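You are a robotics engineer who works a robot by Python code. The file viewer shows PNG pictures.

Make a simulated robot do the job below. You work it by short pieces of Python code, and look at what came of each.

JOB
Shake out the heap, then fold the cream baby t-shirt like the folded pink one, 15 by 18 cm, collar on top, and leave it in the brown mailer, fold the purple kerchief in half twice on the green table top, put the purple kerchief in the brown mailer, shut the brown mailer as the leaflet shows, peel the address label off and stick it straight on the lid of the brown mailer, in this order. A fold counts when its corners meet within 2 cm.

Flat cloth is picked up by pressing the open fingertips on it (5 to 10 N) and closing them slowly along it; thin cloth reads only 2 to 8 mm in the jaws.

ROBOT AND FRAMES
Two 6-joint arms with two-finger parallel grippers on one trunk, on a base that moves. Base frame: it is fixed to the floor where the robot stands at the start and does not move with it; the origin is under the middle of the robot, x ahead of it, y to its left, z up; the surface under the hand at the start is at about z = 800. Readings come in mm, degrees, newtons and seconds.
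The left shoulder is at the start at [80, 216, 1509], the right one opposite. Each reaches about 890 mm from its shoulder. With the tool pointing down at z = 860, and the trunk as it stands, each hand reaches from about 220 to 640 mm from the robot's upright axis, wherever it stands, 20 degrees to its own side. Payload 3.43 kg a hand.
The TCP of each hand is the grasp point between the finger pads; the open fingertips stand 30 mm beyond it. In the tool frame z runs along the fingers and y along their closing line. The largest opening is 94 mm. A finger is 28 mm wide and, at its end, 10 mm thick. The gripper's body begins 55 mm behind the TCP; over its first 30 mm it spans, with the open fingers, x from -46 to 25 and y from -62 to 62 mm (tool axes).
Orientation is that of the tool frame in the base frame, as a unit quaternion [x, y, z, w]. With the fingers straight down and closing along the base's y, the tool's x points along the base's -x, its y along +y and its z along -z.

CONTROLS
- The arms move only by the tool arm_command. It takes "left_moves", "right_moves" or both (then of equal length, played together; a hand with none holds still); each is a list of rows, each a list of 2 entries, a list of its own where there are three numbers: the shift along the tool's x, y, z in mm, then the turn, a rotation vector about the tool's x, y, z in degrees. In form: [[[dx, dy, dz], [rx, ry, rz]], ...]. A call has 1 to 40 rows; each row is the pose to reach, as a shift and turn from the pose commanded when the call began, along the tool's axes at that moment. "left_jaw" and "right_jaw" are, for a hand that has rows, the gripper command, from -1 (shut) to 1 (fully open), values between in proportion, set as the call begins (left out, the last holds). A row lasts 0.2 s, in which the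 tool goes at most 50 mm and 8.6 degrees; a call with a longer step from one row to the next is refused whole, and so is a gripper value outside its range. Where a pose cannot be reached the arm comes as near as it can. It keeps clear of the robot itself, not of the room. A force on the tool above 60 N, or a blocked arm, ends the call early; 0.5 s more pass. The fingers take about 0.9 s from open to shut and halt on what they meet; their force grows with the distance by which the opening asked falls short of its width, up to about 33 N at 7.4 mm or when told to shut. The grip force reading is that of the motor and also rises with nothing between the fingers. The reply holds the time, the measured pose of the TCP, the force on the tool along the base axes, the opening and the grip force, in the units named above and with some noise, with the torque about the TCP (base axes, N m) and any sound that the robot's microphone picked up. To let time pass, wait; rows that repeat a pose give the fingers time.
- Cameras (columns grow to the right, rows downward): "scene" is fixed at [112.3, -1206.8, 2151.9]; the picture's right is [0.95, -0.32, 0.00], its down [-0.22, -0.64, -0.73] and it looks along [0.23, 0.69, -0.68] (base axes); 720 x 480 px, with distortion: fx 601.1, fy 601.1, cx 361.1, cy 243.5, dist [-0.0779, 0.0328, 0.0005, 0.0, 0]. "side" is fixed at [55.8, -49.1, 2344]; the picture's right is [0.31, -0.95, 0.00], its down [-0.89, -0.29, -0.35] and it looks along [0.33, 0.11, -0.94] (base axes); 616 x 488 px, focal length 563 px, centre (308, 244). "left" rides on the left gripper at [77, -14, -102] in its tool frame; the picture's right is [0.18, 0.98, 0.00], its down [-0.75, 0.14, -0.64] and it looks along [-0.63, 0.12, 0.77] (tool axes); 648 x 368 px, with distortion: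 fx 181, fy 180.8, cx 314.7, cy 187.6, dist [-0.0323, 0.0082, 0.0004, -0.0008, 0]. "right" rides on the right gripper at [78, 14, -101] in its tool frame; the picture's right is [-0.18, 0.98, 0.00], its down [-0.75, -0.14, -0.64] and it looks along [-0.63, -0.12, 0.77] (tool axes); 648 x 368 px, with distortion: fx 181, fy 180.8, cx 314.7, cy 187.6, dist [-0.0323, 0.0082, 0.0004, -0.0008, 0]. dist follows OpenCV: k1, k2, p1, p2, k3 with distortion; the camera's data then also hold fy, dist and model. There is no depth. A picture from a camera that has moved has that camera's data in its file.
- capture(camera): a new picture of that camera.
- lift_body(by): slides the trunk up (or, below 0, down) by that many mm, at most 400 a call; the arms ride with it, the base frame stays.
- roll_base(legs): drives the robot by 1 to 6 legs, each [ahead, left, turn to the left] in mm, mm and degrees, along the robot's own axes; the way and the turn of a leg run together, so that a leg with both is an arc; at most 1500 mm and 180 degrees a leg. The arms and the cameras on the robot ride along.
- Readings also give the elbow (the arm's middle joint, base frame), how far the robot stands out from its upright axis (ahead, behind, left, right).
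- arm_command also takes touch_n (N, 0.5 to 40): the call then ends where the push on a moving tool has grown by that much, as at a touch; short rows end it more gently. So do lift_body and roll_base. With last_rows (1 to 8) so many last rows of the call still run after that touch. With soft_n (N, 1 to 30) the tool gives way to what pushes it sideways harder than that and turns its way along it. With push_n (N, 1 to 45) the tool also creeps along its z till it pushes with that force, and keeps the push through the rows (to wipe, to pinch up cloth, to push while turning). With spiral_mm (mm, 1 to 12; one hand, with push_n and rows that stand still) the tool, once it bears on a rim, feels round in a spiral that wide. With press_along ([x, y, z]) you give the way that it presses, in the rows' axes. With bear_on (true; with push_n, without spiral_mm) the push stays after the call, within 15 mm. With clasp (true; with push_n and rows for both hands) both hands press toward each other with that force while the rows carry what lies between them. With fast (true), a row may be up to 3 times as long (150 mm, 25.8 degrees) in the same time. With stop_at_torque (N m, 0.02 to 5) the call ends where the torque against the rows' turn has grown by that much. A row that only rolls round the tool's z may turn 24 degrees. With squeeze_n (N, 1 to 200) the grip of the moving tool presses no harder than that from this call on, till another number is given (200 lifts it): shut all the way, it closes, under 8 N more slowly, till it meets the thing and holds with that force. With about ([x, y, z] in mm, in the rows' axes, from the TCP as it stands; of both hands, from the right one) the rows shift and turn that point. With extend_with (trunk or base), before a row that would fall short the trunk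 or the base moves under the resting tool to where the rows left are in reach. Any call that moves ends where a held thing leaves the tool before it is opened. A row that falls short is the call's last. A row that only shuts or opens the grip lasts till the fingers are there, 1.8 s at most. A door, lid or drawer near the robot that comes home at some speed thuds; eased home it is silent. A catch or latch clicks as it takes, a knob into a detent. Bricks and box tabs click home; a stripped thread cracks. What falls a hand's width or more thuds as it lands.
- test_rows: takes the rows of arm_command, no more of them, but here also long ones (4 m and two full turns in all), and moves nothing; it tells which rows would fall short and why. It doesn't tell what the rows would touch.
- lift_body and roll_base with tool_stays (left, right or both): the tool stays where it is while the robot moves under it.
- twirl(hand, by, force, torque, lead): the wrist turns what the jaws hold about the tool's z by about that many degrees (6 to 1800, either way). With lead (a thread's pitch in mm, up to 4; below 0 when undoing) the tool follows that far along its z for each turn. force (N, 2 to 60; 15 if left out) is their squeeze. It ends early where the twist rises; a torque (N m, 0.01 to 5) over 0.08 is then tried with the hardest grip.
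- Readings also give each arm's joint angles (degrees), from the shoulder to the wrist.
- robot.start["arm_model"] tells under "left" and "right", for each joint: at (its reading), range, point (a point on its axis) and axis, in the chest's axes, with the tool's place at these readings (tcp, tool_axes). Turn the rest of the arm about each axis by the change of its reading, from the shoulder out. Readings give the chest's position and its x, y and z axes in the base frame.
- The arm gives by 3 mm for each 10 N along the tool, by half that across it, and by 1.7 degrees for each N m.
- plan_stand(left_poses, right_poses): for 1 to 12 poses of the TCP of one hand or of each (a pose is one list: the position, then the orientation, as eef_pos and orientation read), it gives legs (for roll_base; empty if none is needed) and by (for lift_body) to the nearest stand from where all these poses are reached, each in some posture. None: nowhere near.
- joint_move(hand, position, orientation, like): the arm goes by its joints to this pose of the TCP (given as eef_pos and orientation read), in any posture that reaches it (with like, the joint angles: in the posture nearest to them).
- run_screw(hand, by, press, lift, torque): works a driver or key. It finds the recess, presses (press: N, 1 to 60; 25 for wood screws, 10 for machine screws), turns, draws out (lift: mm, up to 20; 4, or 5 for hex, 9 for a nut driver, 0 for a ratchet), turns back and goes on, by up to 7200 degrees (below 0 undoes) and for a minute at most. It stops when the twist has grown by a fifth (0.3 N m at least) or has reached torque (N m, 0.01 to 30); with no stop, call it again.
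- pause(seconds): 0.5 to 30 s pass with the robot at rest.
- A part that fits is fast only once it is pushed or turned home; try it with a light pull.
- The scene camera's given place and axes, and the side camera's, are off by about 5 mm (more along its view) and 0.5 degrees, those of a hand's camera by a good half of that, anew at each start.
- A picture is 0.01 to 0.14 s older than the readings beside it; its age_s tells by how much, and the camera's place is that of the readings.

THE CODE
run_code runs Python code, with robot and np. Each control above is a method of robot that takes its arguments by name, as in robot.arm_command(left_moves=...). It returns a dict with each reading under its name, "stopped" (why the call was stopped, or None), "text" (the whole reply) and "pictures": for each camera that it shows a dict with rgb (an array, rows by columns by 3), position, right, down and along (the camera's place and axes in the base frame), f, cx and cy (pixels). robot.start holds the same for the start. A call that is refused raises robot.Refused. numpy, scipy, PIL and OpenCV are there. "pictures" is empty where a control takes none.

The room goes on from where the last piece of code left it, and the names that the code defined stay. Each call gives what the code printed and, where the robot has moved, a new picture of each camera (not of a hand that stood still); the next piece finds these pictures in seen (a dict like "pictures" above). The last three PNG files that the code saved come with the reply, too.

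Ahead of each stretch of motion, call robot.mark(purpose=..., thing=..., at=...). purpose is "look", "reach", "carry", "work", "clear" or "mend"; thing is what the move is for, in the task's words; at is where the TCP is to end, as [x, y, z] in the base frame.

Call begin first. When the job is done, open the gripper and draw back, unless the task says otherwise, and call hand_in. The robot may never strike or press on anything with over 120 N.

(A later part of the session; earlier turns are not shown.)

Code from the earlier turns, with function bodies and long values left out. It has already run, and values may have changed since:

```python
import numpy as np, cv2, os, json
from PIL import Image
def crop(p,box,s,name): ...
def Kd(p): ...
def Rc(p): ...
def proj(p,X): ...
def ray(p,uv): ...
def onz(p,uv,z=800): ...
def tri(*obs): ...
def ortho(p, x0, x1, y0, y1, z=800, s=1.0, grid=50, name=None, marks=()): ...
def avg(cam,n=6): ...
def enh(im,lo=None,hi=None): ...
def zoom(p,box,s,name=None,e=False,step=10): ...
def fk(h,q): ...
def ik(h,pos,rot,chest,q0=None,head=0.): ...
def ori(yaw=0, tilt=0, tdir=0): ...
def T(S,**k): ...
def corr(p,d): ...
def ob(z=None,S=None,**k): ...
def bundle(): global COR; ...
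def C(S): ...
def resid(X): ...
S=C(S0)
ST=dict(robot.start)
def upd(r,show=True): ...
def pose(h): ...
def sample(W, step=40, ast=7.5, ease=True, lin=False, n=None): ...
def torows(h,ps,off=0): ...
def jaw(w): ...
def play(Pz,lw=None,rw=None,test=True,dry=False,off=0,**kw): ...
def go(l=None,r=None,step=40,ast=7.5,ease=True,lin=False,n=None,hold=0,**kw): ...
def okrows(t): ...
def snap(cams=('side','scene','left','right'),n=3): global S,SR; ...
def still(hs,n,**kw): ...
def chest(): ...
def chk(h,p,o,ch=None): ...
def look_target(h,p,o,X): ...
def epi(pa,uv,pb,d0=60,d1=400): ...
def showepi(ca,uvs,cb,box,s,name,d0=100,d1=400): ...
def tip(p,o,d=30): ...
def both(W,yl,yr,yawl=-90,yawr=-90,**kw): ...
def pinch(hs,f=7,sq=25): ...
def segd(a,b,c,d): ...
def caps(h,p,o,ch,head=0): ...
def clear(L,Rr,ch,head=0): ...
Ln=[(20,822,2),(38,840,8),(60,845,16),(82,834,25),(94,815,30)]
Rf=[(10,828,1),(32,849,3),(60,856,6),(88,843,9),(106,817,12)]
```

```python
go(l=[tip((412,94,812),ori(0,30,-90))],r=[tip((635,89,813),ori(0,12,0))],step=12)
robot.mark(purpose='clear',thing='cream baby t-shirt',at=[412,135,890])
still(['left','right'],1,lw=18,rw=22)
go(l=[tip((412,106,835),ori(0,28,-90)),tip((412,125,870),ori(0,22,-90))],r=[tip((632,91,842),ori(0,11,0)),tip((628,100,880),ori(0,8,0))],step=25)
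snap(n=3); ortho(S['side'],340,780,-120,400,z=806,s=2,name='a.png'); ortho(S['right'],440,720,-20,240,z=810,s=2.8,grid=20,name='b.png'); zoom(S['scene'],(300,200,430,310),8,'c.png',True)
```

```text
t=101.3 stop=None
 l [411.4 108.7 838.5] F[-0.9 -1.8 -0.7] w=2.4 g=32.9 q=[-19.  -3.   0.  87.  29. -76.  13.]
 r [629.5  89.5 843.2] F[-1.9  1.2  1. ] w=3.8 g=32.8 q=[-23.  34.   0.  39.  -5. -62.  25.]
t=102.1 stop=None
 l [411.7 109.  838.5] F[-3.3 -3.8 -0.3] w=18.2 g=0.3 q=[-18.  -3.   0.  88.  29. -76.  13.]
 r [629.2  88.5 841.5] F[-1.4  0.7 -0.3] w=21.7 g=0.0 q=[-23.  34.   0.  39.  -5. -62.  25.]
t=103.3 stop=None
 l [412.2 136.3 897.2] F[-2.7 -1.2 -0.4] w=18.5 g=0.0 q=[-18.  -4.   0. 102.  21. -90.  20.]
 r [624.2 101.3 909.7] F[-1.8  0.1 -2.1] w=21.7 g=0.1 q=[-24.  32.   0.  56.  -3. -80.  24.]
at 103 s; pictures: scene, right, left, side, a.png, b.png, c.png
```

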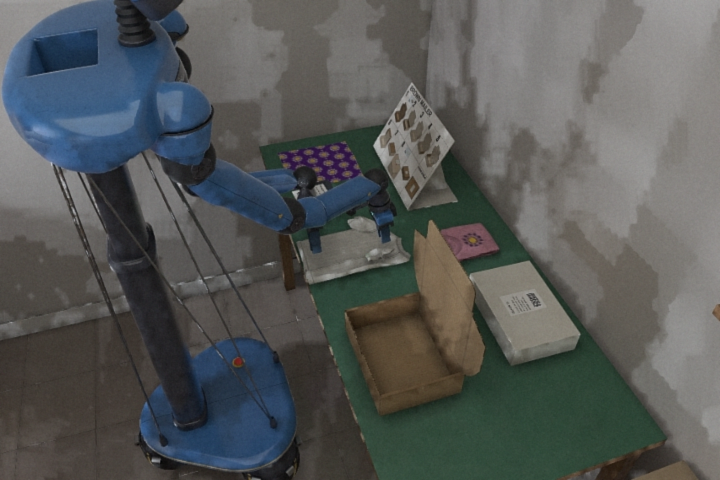

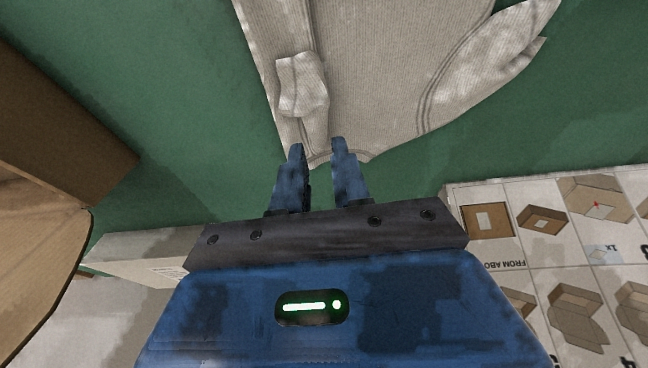

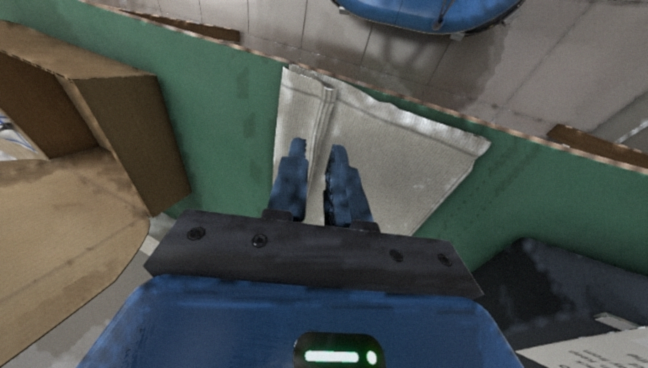

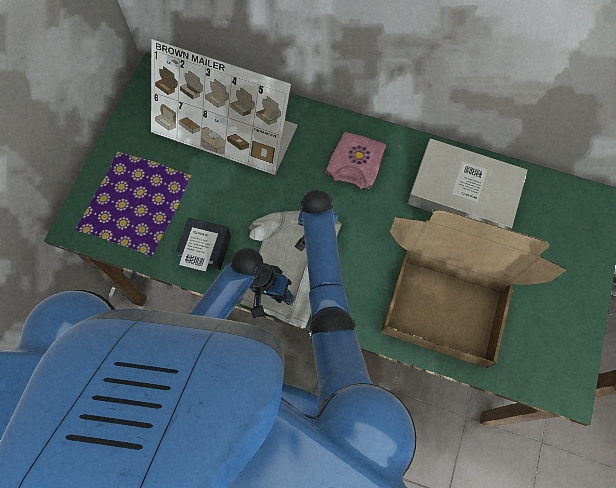

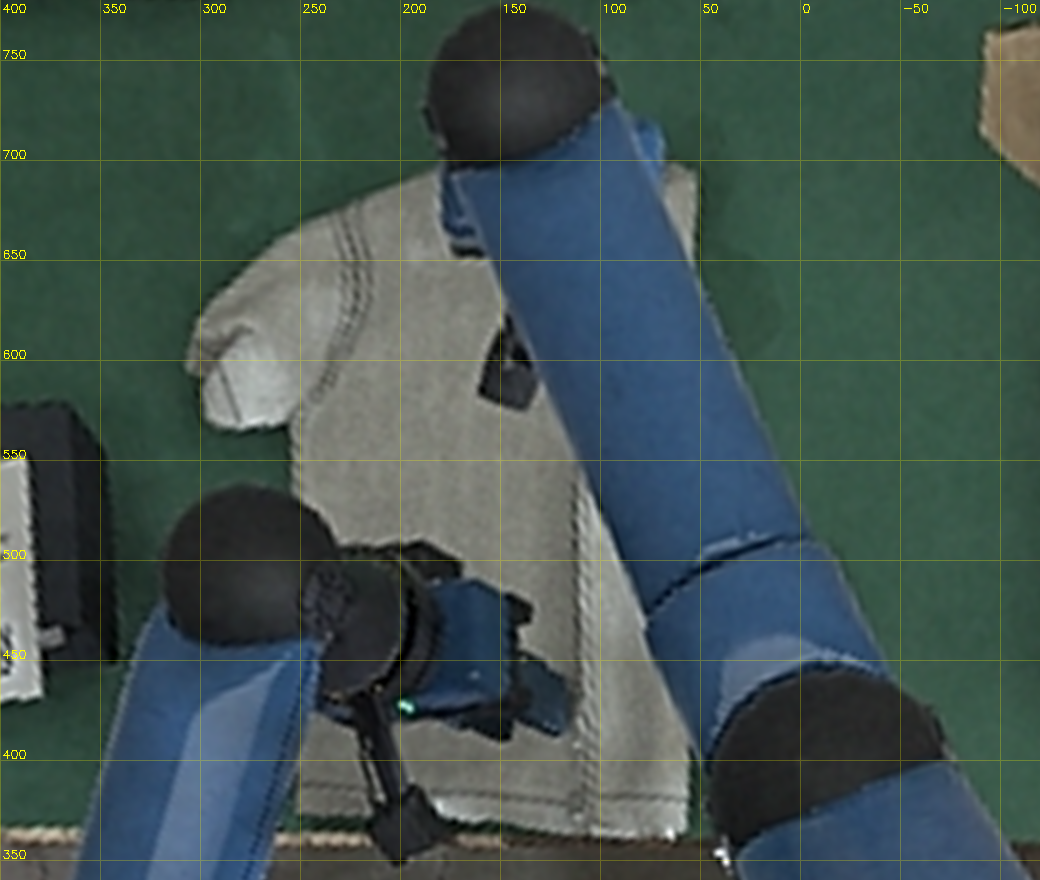

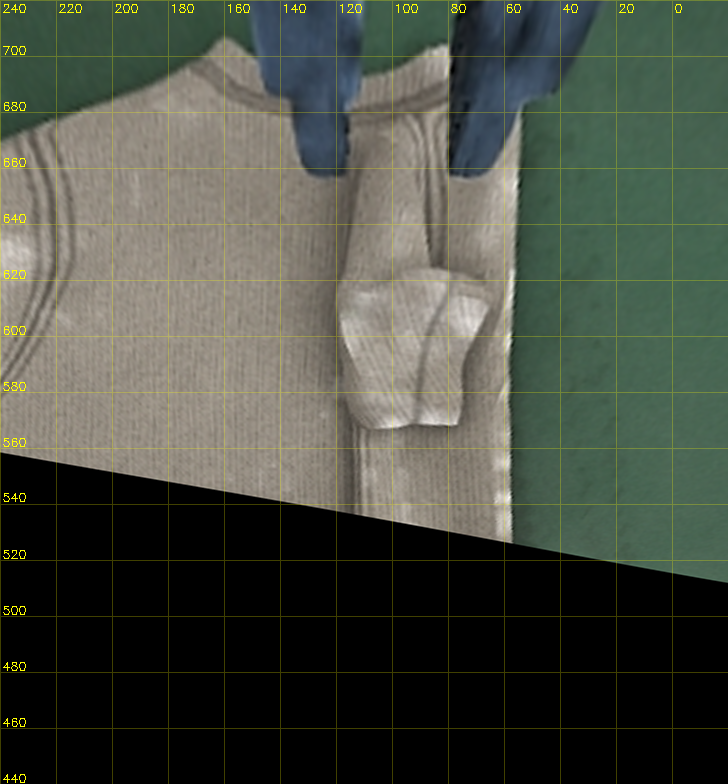

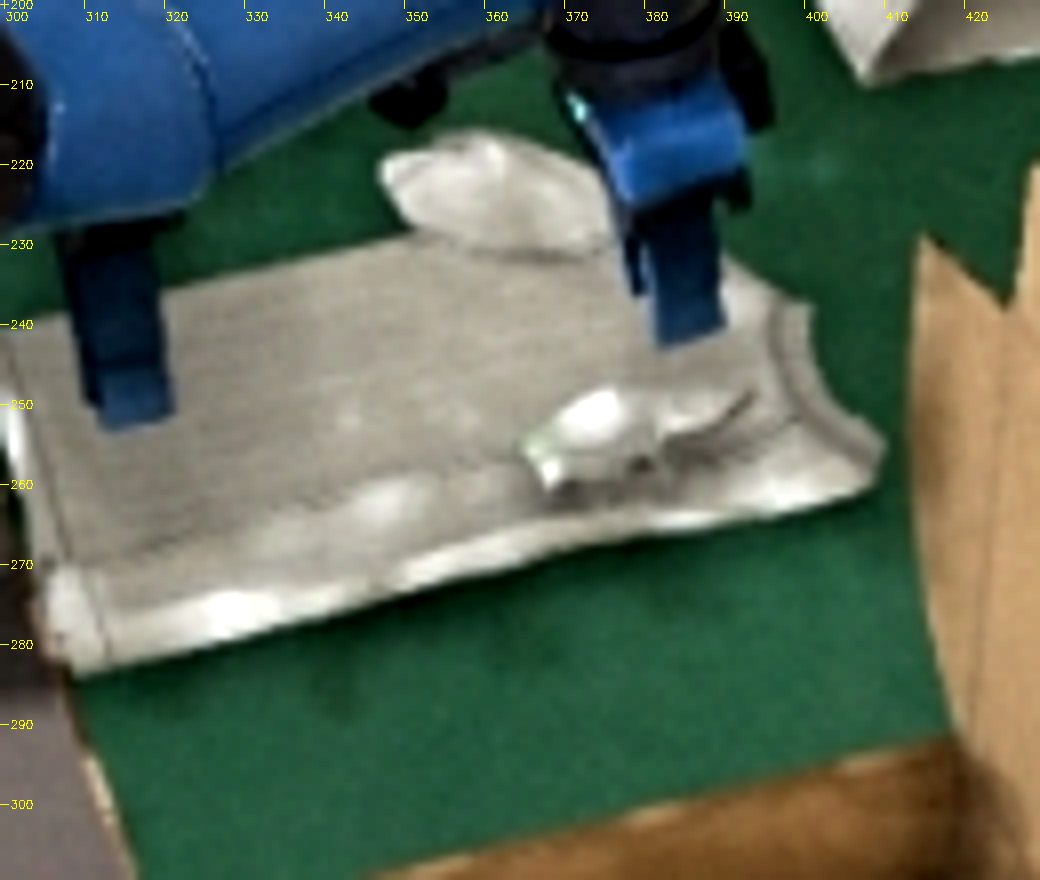

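```python
robot.mark(purpose='reach',thing='left side of the cream baby t-shirt',at=[628,280,868])
upd(robot.roll_base(legs=[[12,75,0]])); print(ST['robot x, y, heading'],chest())
go(l=[((470,268,900),ori(0,12,-90)),((560,290,900),ori(0,4,-90)),((625,282,890),ori(0,0)),((628,281,868),ori(0,0))],
   r=[((570,150,910),ori(0,6,0)),((470,140,905),ori(0,4,0)),((415,215,885),ori(0,2,0)),((412,250,866),ori(0,0))],lw=38,rw=32,ast=8.3)
snap(n=3); ortho(S['side'],340,780,-120,400,z=806,s=2,name='a.png')
Image.fromarray(np.hstack([ortho(S['left'],540,700,200,340,z=808,s=4,grid=20),ortho(S['right'],340,500,170,310,z=804,s=4,grid=20)])).save('b.png')
```

```text
t=105.0 stop=None
 l [424.1 211.5 896.7] F[-1.2 -1.3  0.1] w=18.5 g=0.0 q=[-18.  -4.   0. 101.  21. -90.  20.]
 r [635.5 176.4 909.8] F[-0.5  1.4 -1.2] w=21.7 g=0.0 q=[-24.  32.   0.  56.  -3. -80.  24.]
[29.8, 173.1, 0.2] [  32.2  176.1 1449. ]
NOT RUN: left hand would fall short: row 9 (row 9: the arm would meet the other arm; short by 5.0 mm and 0.0 degrees; another posture of the arm reaches the last pose; with extend_with the robot looks for a place from which the rows are in reach)
Traceback (most recent call last):
  File "code44", line 4, in <module>
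    go(l=[((470,268,900),ori(0,12,-90)),((560,290,900),ori(0,4,-90)),((625,282,890),ori(0,0)),((628,281,868),ori(0,0))],
    ~~^^^^^^^^^^^^^^^^^^^^^^^^^^^^^^^^^^^^^^^^^^^^^^^^^^^^^^^^^^^^^^^^^^^^^^^^^^^^^^^^^^^^^^^^^^^^^^^^^^^^^^^^^^^^^^^^^^
  File "code10", line 56, in go
    return play(Pz,**kw)
  File "code10", line 43, in play
    if not okrows(t): print('NOT RUN:',t['text']); raise RuntimeError('rows fall short')
                                                   ^^^^^^^^^^^^^^^^^^^^^^^^^^^^^^^^^^^^^
RuntimeError: rows fall short
at 105 s; pictures: scene, right, left, side
```

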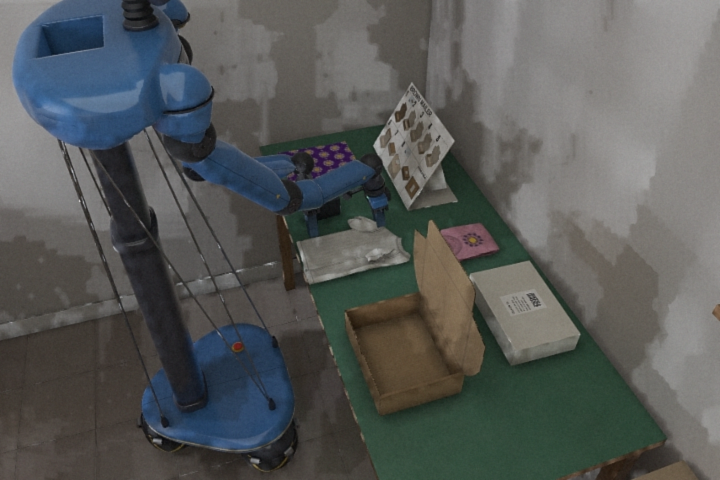

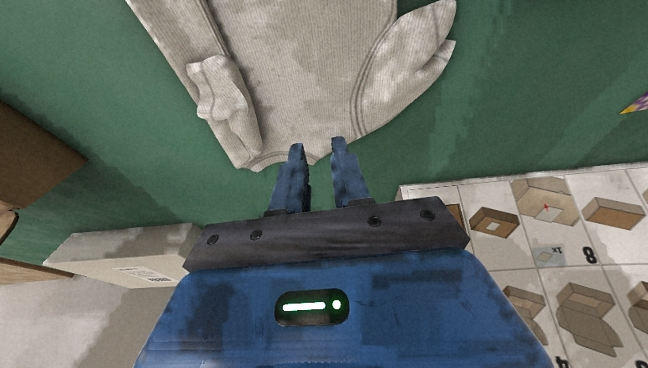

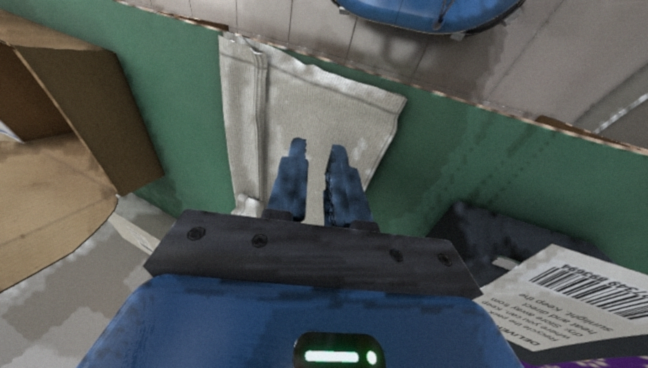

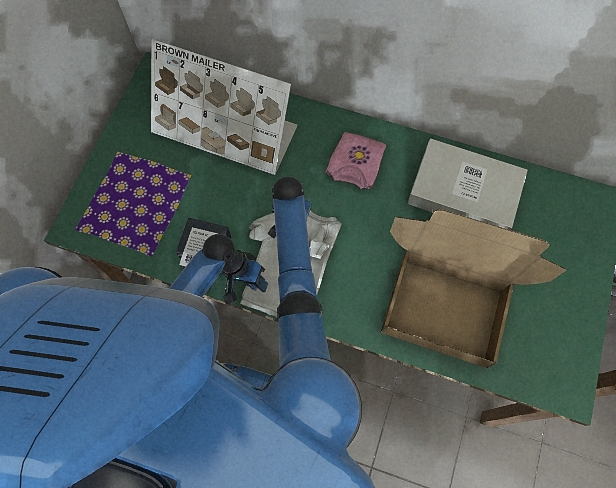

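```python
snap(n=3)
Image.fromarray(np.hstack([ortho(S['right'],540,720,160,340,z=810,s=3.5,grid=20),ortho(S['left'],340,520,110,290,z=804,s=3.5,grid=20)])).save('a.png')
ch=chest()
print(clear(((628,281,868),ori()),((412,250,866),ori()),ch))
print(clear(((632,279,837),ori()),((412,250,835),ori()),ch))
print(clear(((632,279,850),ori()),((410,250,850),ori()),ch))
print('prev ok',clear(((635.5,4.3,867),ori()),((407,20,867),ori()),np.array([20,99,1449])))
for (a,z,tf),(b,zz,t) in zip([(274,828,0),(252,849,1),(205,866,3),(160,848,8),(140,817,11)],[(246,820,3),(228,840,10),(202,846,18),(180,834,25),(168,814,30)]):
    print(clear(tip((632,a,z),ori(0,tf,0)),tip((412,b,zz),ori(0,t,90)),ch))
```

```text
clr 11 (1, 1) err 0/0 j4 50/82
clr 34 (1, 1) err 0/0 j4 36/75
clr 23 (1, 1) err 0/0 j4 41/79
prev ok clr 57 (1, 1) err 31/0 j4 12/97
clr 32 (1, 1) err 0/0 j4 44/81
clr 49 (1, 1) err 0/0 j4 50/90
clr 67 (4, 3) err 0/0 j4 52/96
clr 53 (4, 3) err 0/0 j4 47/95
clr 46 (4, 3) err 0/0 j4 35/90
at 105 s; pictures: a.png
```

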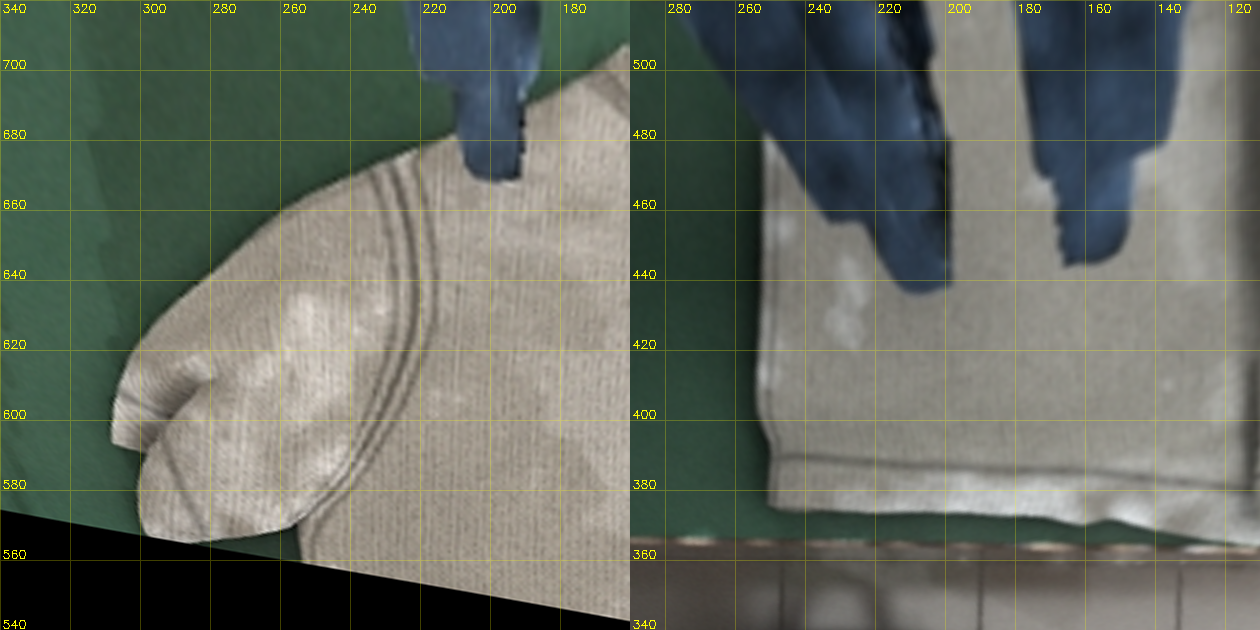

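```python
robot.mark(purpose='reach',thing='left side of the cream baby t-shirt',at=[632,281,836])
go(l=[((470,268,900),ori(0,12,-90)),((560,290,895),ori(0,4,-90)),((626,283,872),ori(0,0)),((632,281,843),ori(0,0)),((632,281,836),ori(0,0))],
   r=[((570,150,910),ori(0,6,0)),((470,140,900),ori(0,4,0)),((418,195,875),ori(0,2,0)),((412,245,853),ori(0,0)),((412,249,835),ori(0,0))],lw=40,rw=32,ast=8.3)
robot.mark(purpose='work',thing='left side of the cream baby t-shirt',at=[632,281,834])
pinch(['left','right'])
snap(n=2); ortho(S['side'],340,780,-120,400,z=803,s=2,name='a.png')
Image.fromarray(np.hstack([ortho(S['left'],520,720,30,330,z=806,s=2.4,grid=20),ortho(S['right'],340,540,30,330,z=806,s=2.4,grid=20)])).save('b.png')
```

```text
t=107.4 stop=None
 l [631.5 278.1 836.8] F[-2.4 -0.6  1. ] w=40.2 g=0.0 q=[-12.  36.   0.  36.   0. -72.  12.]
 r [411.6 246.4 835.6] F[-1.2 -1.1  0. ] w=31.8 g=0.1 q=[-44.  11.   0.  75.   0. -86.  44.]
t=108.7 stop=None
 l [631.  278.3 832.8] F[-1.6 -1.   3.8] w=40.2 g=0.0 q=[-12.  37.   0.  33.   0. -70.  12.]
 r [411.8 246.6 832.3] F[-2.5 -1.6  7.7] w=31.8 g=0.3 q=[-44.  11.   0.  74.   0. -85.  44.]
t=110.6 stop=None
 l [631.7 277.4 832.5] F[ 0.2 -0.1  5.7] w=3.8 g=32.8 q=[-12.  37.   0.  33.  -0. -70.  12.]
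 r [411.4 246.3 832.4] F[-0.7 -0.4  6.9] w=2.4 g=33.1 q=[-44.  11.   0.  74.   0. -85.  44.]
at 111 s; pictures: scene, right, left, side, a.png, b.png
```

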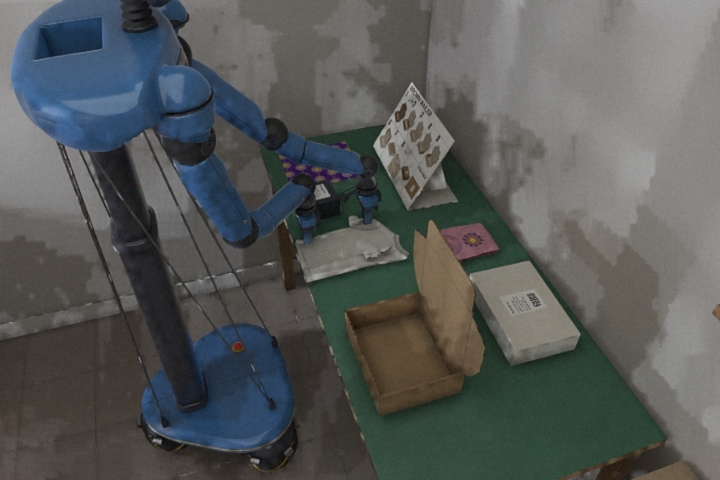

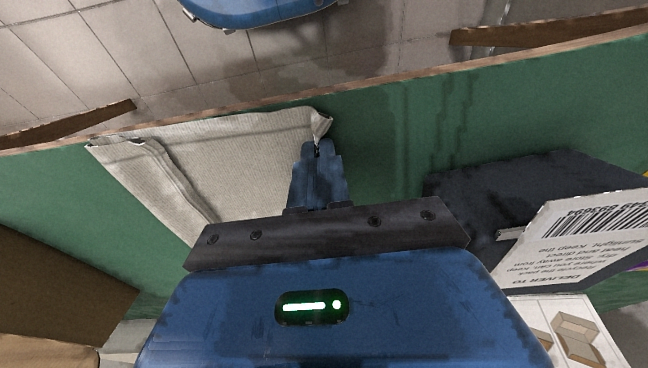

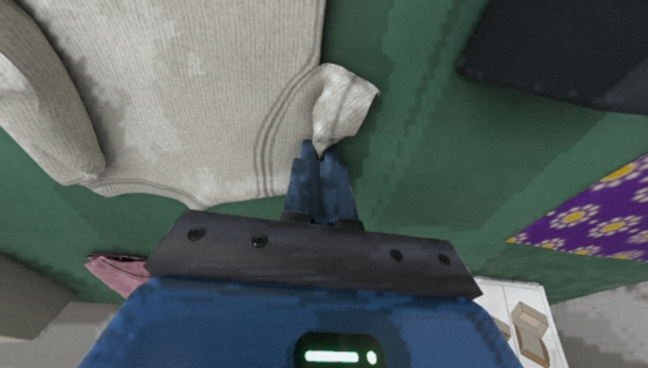

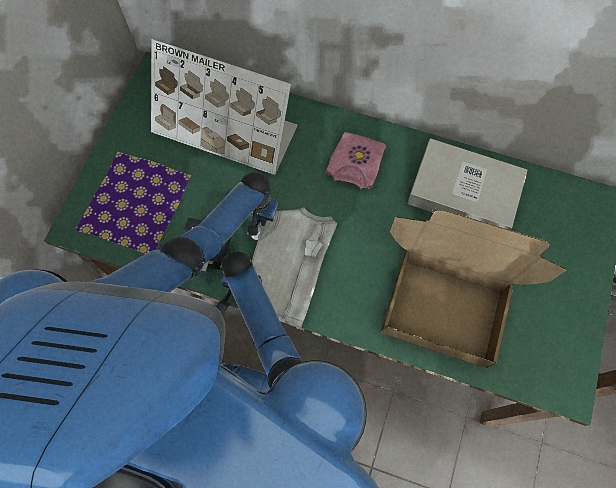

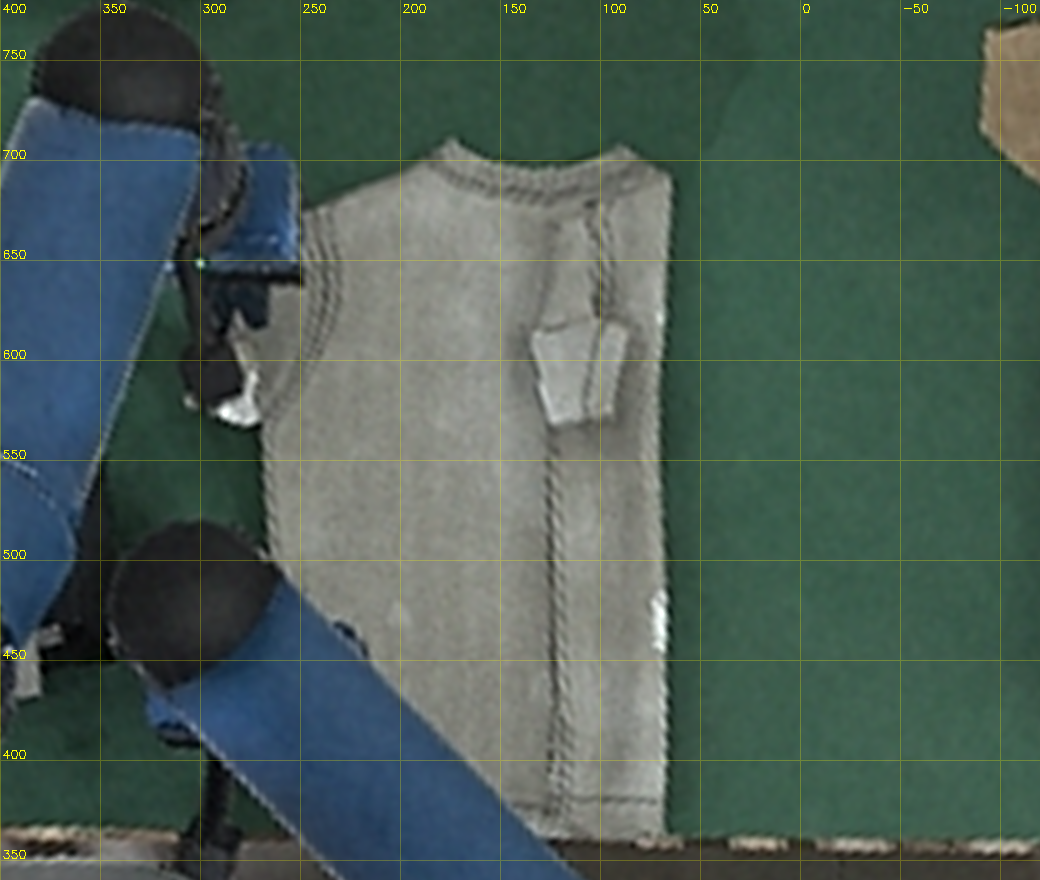

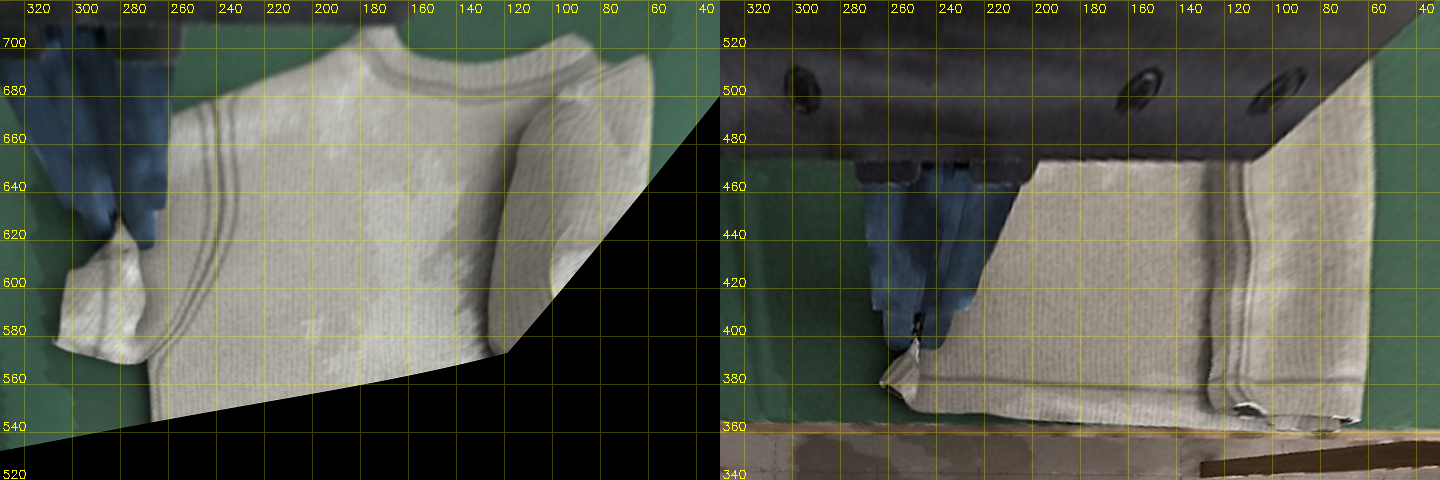

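```python
robot.mark(purpose='work',thing='cream baby t-shirt (fold the left side in)',at=[628,160,843])
Lf=[(272,829,0),(250,851,1),(217,861,3),(182,846,6),(160,815,9)]
Rn=[(243,817,3),(230,831,10),(212,836,18),(195,828,25),(184,812,30)]
go(l=[tip((632,y,z),ori(0,t,0)) for y,z,t in Lf],r=[tip((412,y,z),ori(0,t,90)) for y,z,t in Rn],step=20,ast=6)
snap(n=3); ortho(S['side'],340,780,-120,400,z=806,s=2,name='a.png')
Image.fromarray(np.hstack([ortho(S['left'],520,720,30,270,z=808,s=3,grid=20),ortho(S['right'],340,540,30,270,z=808,s=3,grid=20)])).save('b.png')
```

```text
t=113.1 stop=None
 l [627.1 161.3 842. ] F[ 0.8 -1.4  2.7] w=3.8 g=32.9 q=[-25.  37.   0.  35.  -4. -64.  26.]
 r [412.  169.5 835.2] F[-1.3  0.  -0.6] w=2.4 g=33.7 q=[-20.  -4.   0.  88.  29. -74.  14.]
at 113 s; pictures: scene, right, left, side, a.png, b.png
```

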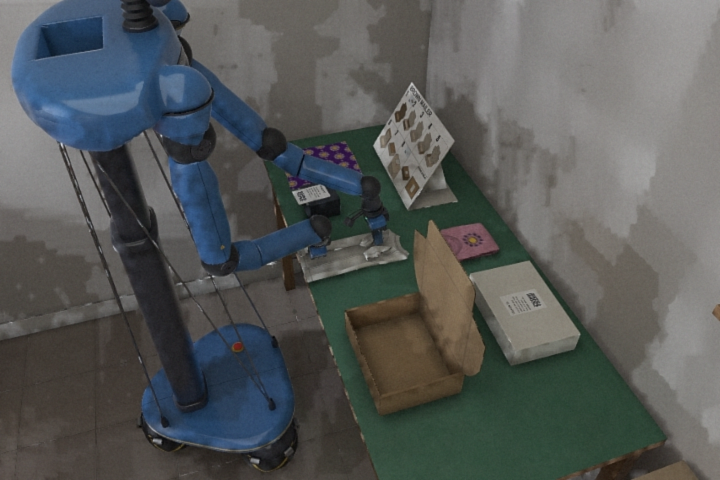

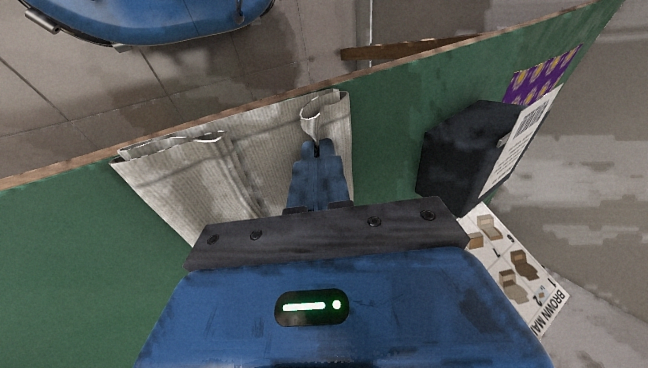

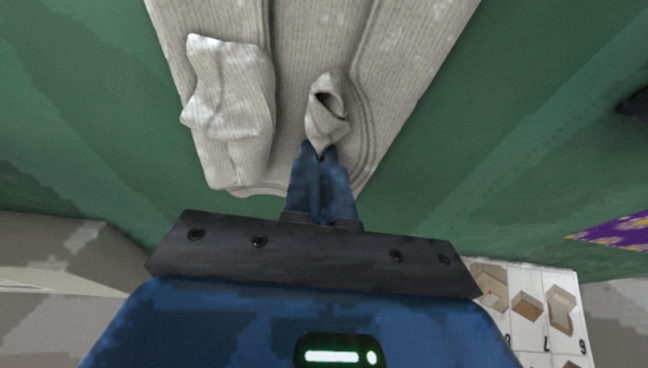

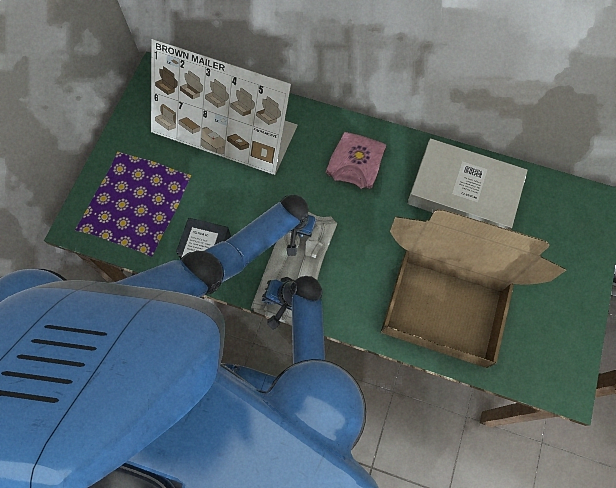

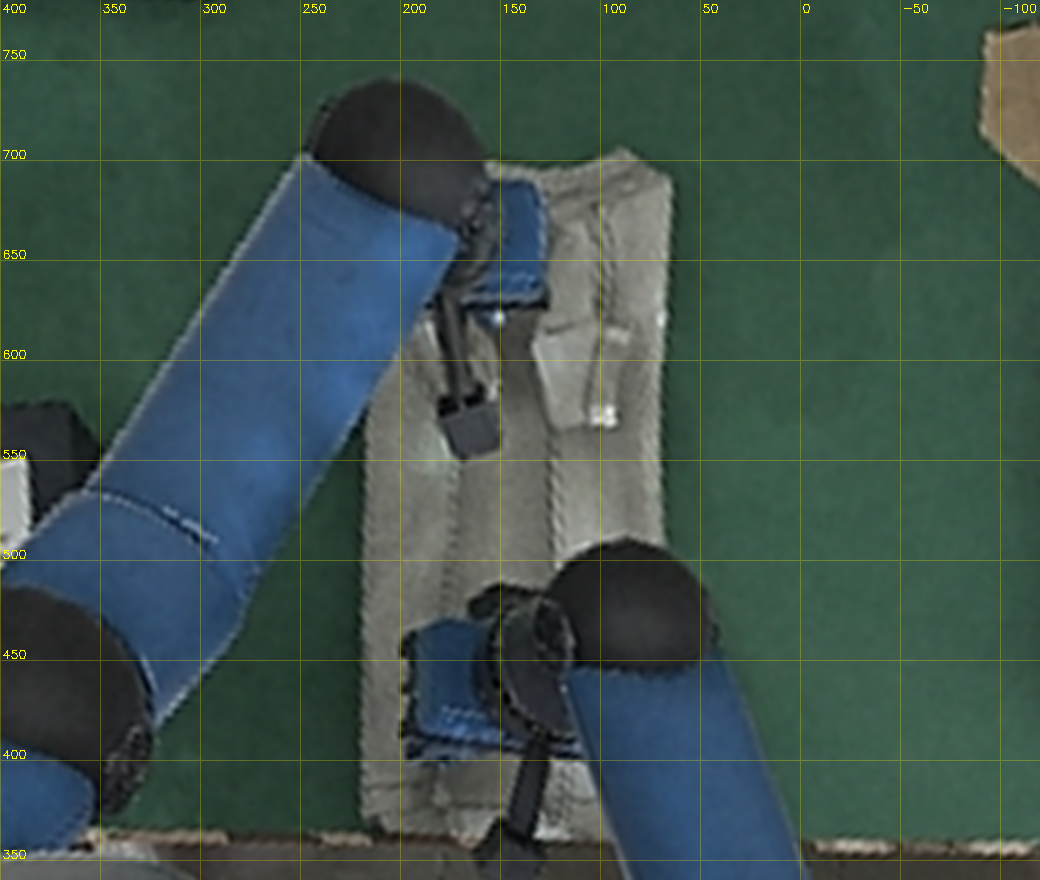

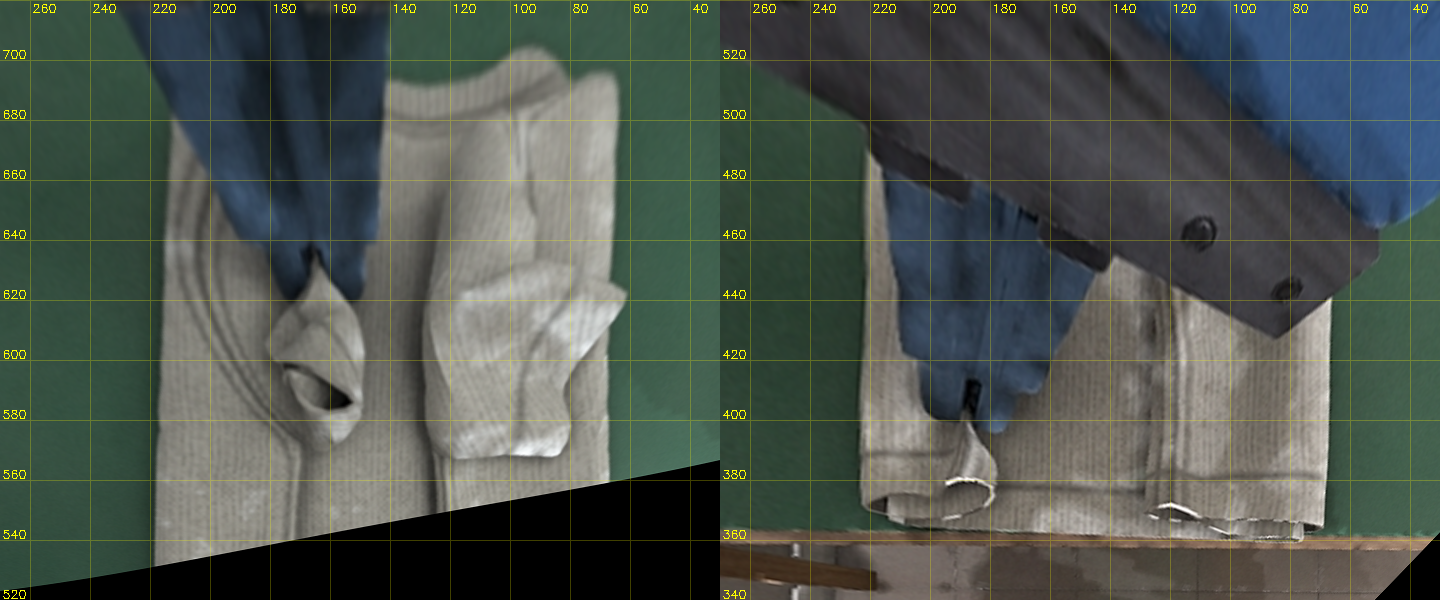

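```python
robot.mark(purpose='clear',thing='cream baby t-shirt',at=[628,150,890])
still(['left','right'],1,lw=24,rw=18)
go(l=[tip((632,150,825),ori(0,9,0)),tip((630,150,865),ori(0,7,0))],r=[tip((412,173,832),ori(0,28,90)),tip((412,152,868),ori(0,22,90))],step=25)
robot.mark(purpose='reach',thing='shoulders of the cream baby t-shirt',at=[688,202,870])
oL=ori(-90,8,-90); oR=ori(90,8,90)
go(l=[((645,215,940),ori(-40,6,-45)),((675,225,970),ori(-75,8,-80)),tip((688,199,950),oL)],
   r=[((450,60,935),ori(25,14,90)),((590,40,970),ori(65,10,90)),tip((688,81,950),oR)],lw=44,rw=44,ast=8.3)
upd(robot.lift_body(by=-105))
snap(n=3); ortho(S['side'],340,780,-120,400,z=806,s=2,name='a.png')
Image.fromarray(np.hstack([ortho(S['left'],560,760,30,270,z=808,s=3,grid=20),ortho(S['right'],560,760,30,270,z=808,s=3,grid=20)])).save('b.png')
```

```text
t=113.9 stop=None
 l [627.  161.2 841.8] F[ 0.3 -2.1  1.7] w=24.1 g=0.0 q=[-25.  37.   0.  35.  -4. -64.  26.]
 r [413.  170.  837.4] F[-1.   2.   5.5] w=16.8 g=0.1 q=[-20.  -4.   0.  88.  29. -75.  14.]
t=115.2 stop=None
 l [626.6 149.8 895.5] F[-2.1 -0.1 -0.4] w=24.1 g=0.1 q=[-26.  34.   0.  50.  -3. -78.  27.]
 r [411.1 139.8 893.2] F[-1.3  0.7 -1.1] w=17.5 g=0.0 q=[-20.  -6.   0. 102.  21. -89.  21.]
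t=118.4 stop=None
 l [688.6 202.9 978.6] F[-1.  -0.7 -1. ] w=44.1 g=0.1 q=[-15.  44.   0.  46.   8. -88. -75.]
 r [688.1  76.8 980.2] F[-0.8 -0.1 -0.7] w=44.4 g=0.1 q=[ -9.  41.   0.  54.   8. -93. -80.]
t=120.2 stop=None
 l [688.3 202.9 875. ] F[-0.7 -2.7  0.5] w=44.1 g=0.1 q=[-15.  44.   0.  46.   8. -89. -75.]
 r [688.1  76.8 875.9] F[-1.3 -0.9  0.1] w=44.4 g=0.1 q=[ -9.  41.   0.  54.   8. -93. -80.]
at 120 s; pictures: scene, right, left, side, a.png, b.png
```

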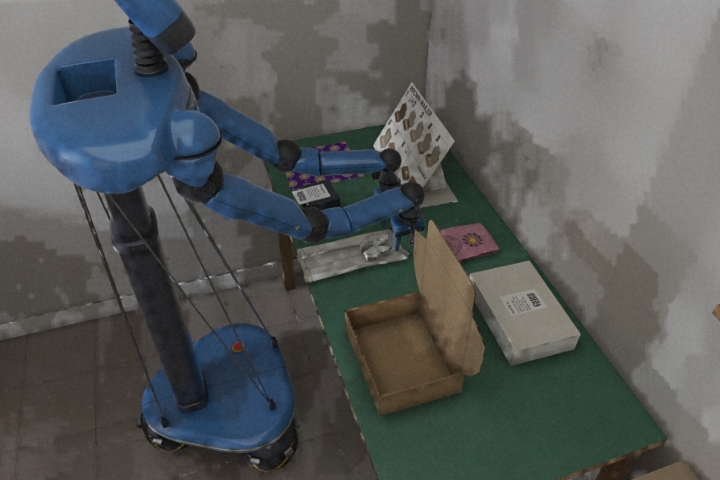

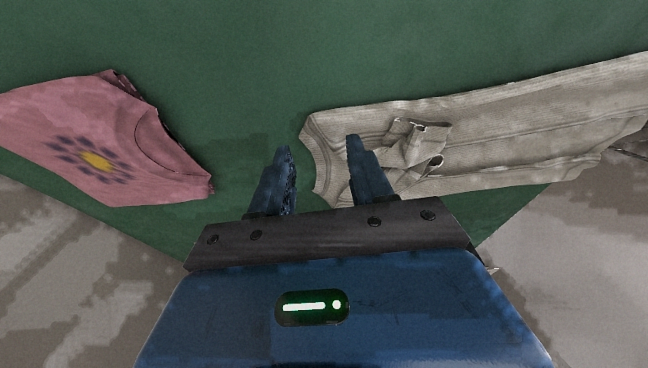

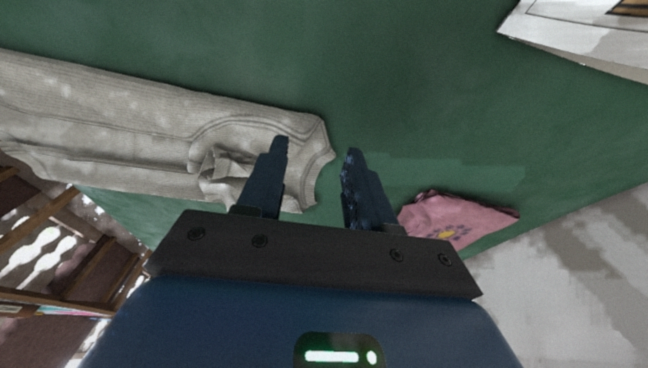

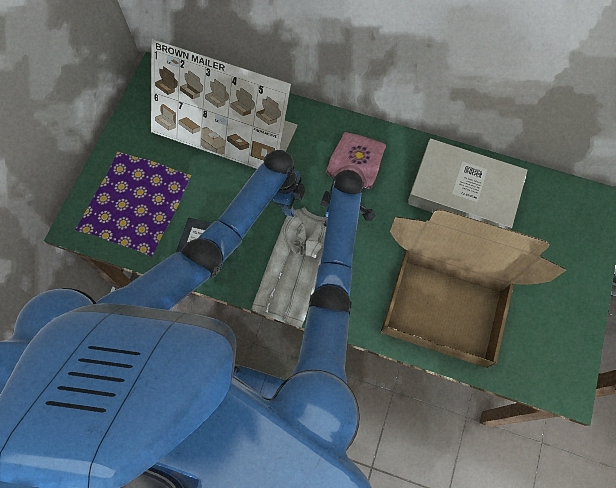

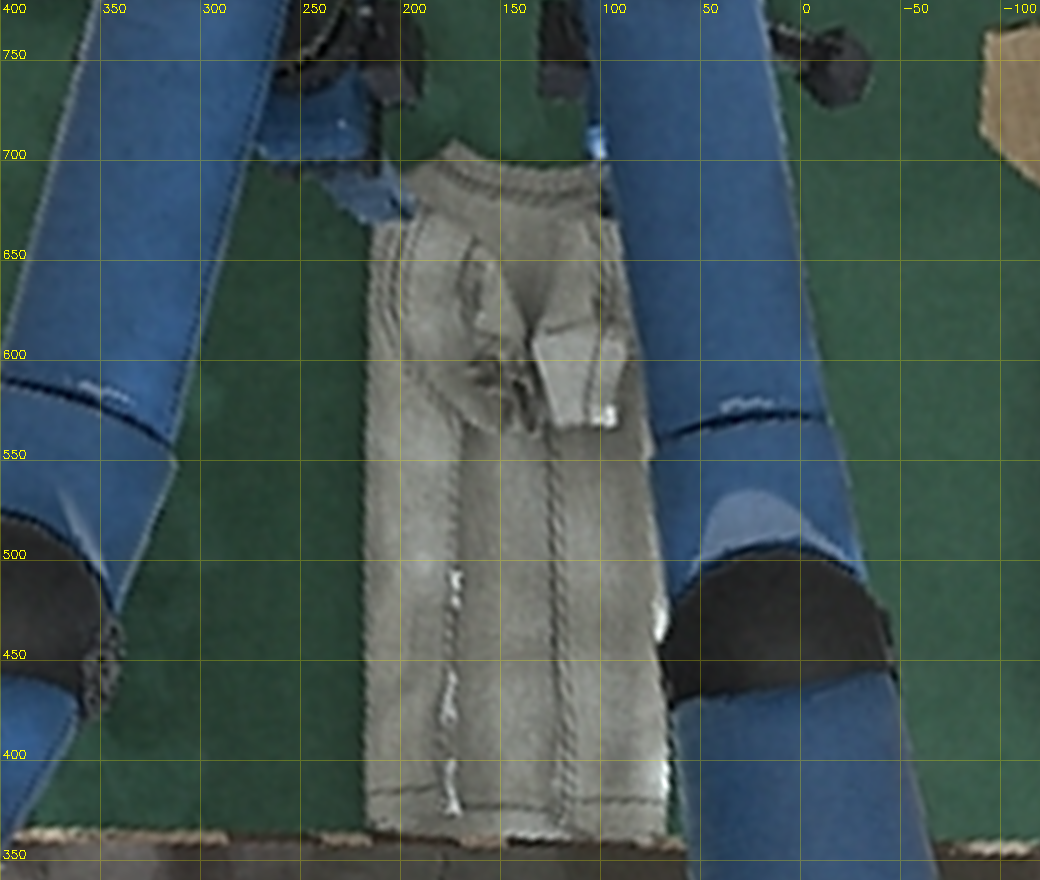

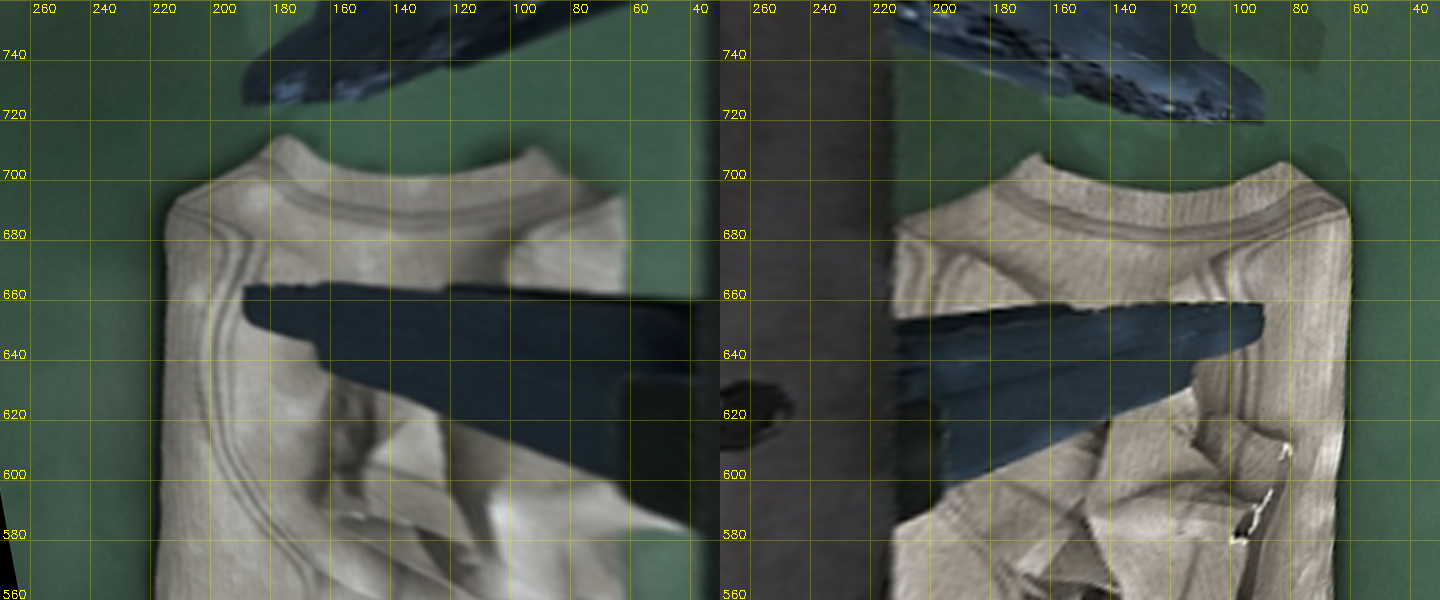

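```python
go(l=[tip((686,199,808),oL)],r=[tip((688,79,808),oR)],step=25)
robot.mark(purpose='work',thing='shoulders of the cream baby t-shirt',at=[686,203,834])
pinch(['left','right'])
snap(n=2); ortho(S['side'],340,780,-120,400,z=806,s=2,name='a.png')
Image.fromarray(np.hstack([zoom(S['left'],(230,60,420,230),3.5,None,True),zoom(S['right'],(230,60,420,230),3.5,None,True)])).save('b.png')
```

```text
t=121.3 stop=None
 l [686.1 202.8 836.8] F[-0.8 -1.2 -0.2] w=43.8 g=0.0 q=[-15.  46.   0.  36.   7. -80. -76.]
 r [687.3  75.  837.3] F[-1.8  0.9  0.3] w=44.4 g=0.2 q=[ -9.  42.   0.  45.   8. -85. -82.]
t=122.4 stop=None
 l [686.  202.4 834.2] F[-1.8 -0.9  7. ] w=44.1 g=0.1 q=[-15.  47.   0.  34.   8. -79. -76.]
 r [687.3  75.3 834.6] F[-2.   1.   7.6] w=44.4 g=0.0 q=[ -9.  42.   0.  43.   8. -84. -82.]
t=124.5 stop=None
 l [686.  201.6 834.6] F[-2.2  0.4  7.1] w=3.1 g=27.9 q=[-15.  47.   0.  34.   8. -79. -76.]
 r [687.   76.  834.7] F[-3.1 -0.1  7.2] w=3.5 g=33.1 q=[ -9.  42.   0.  44.   8. -84. -82.]
at 124 s; pictures: scene, right, left, side, a.png, b.png
```

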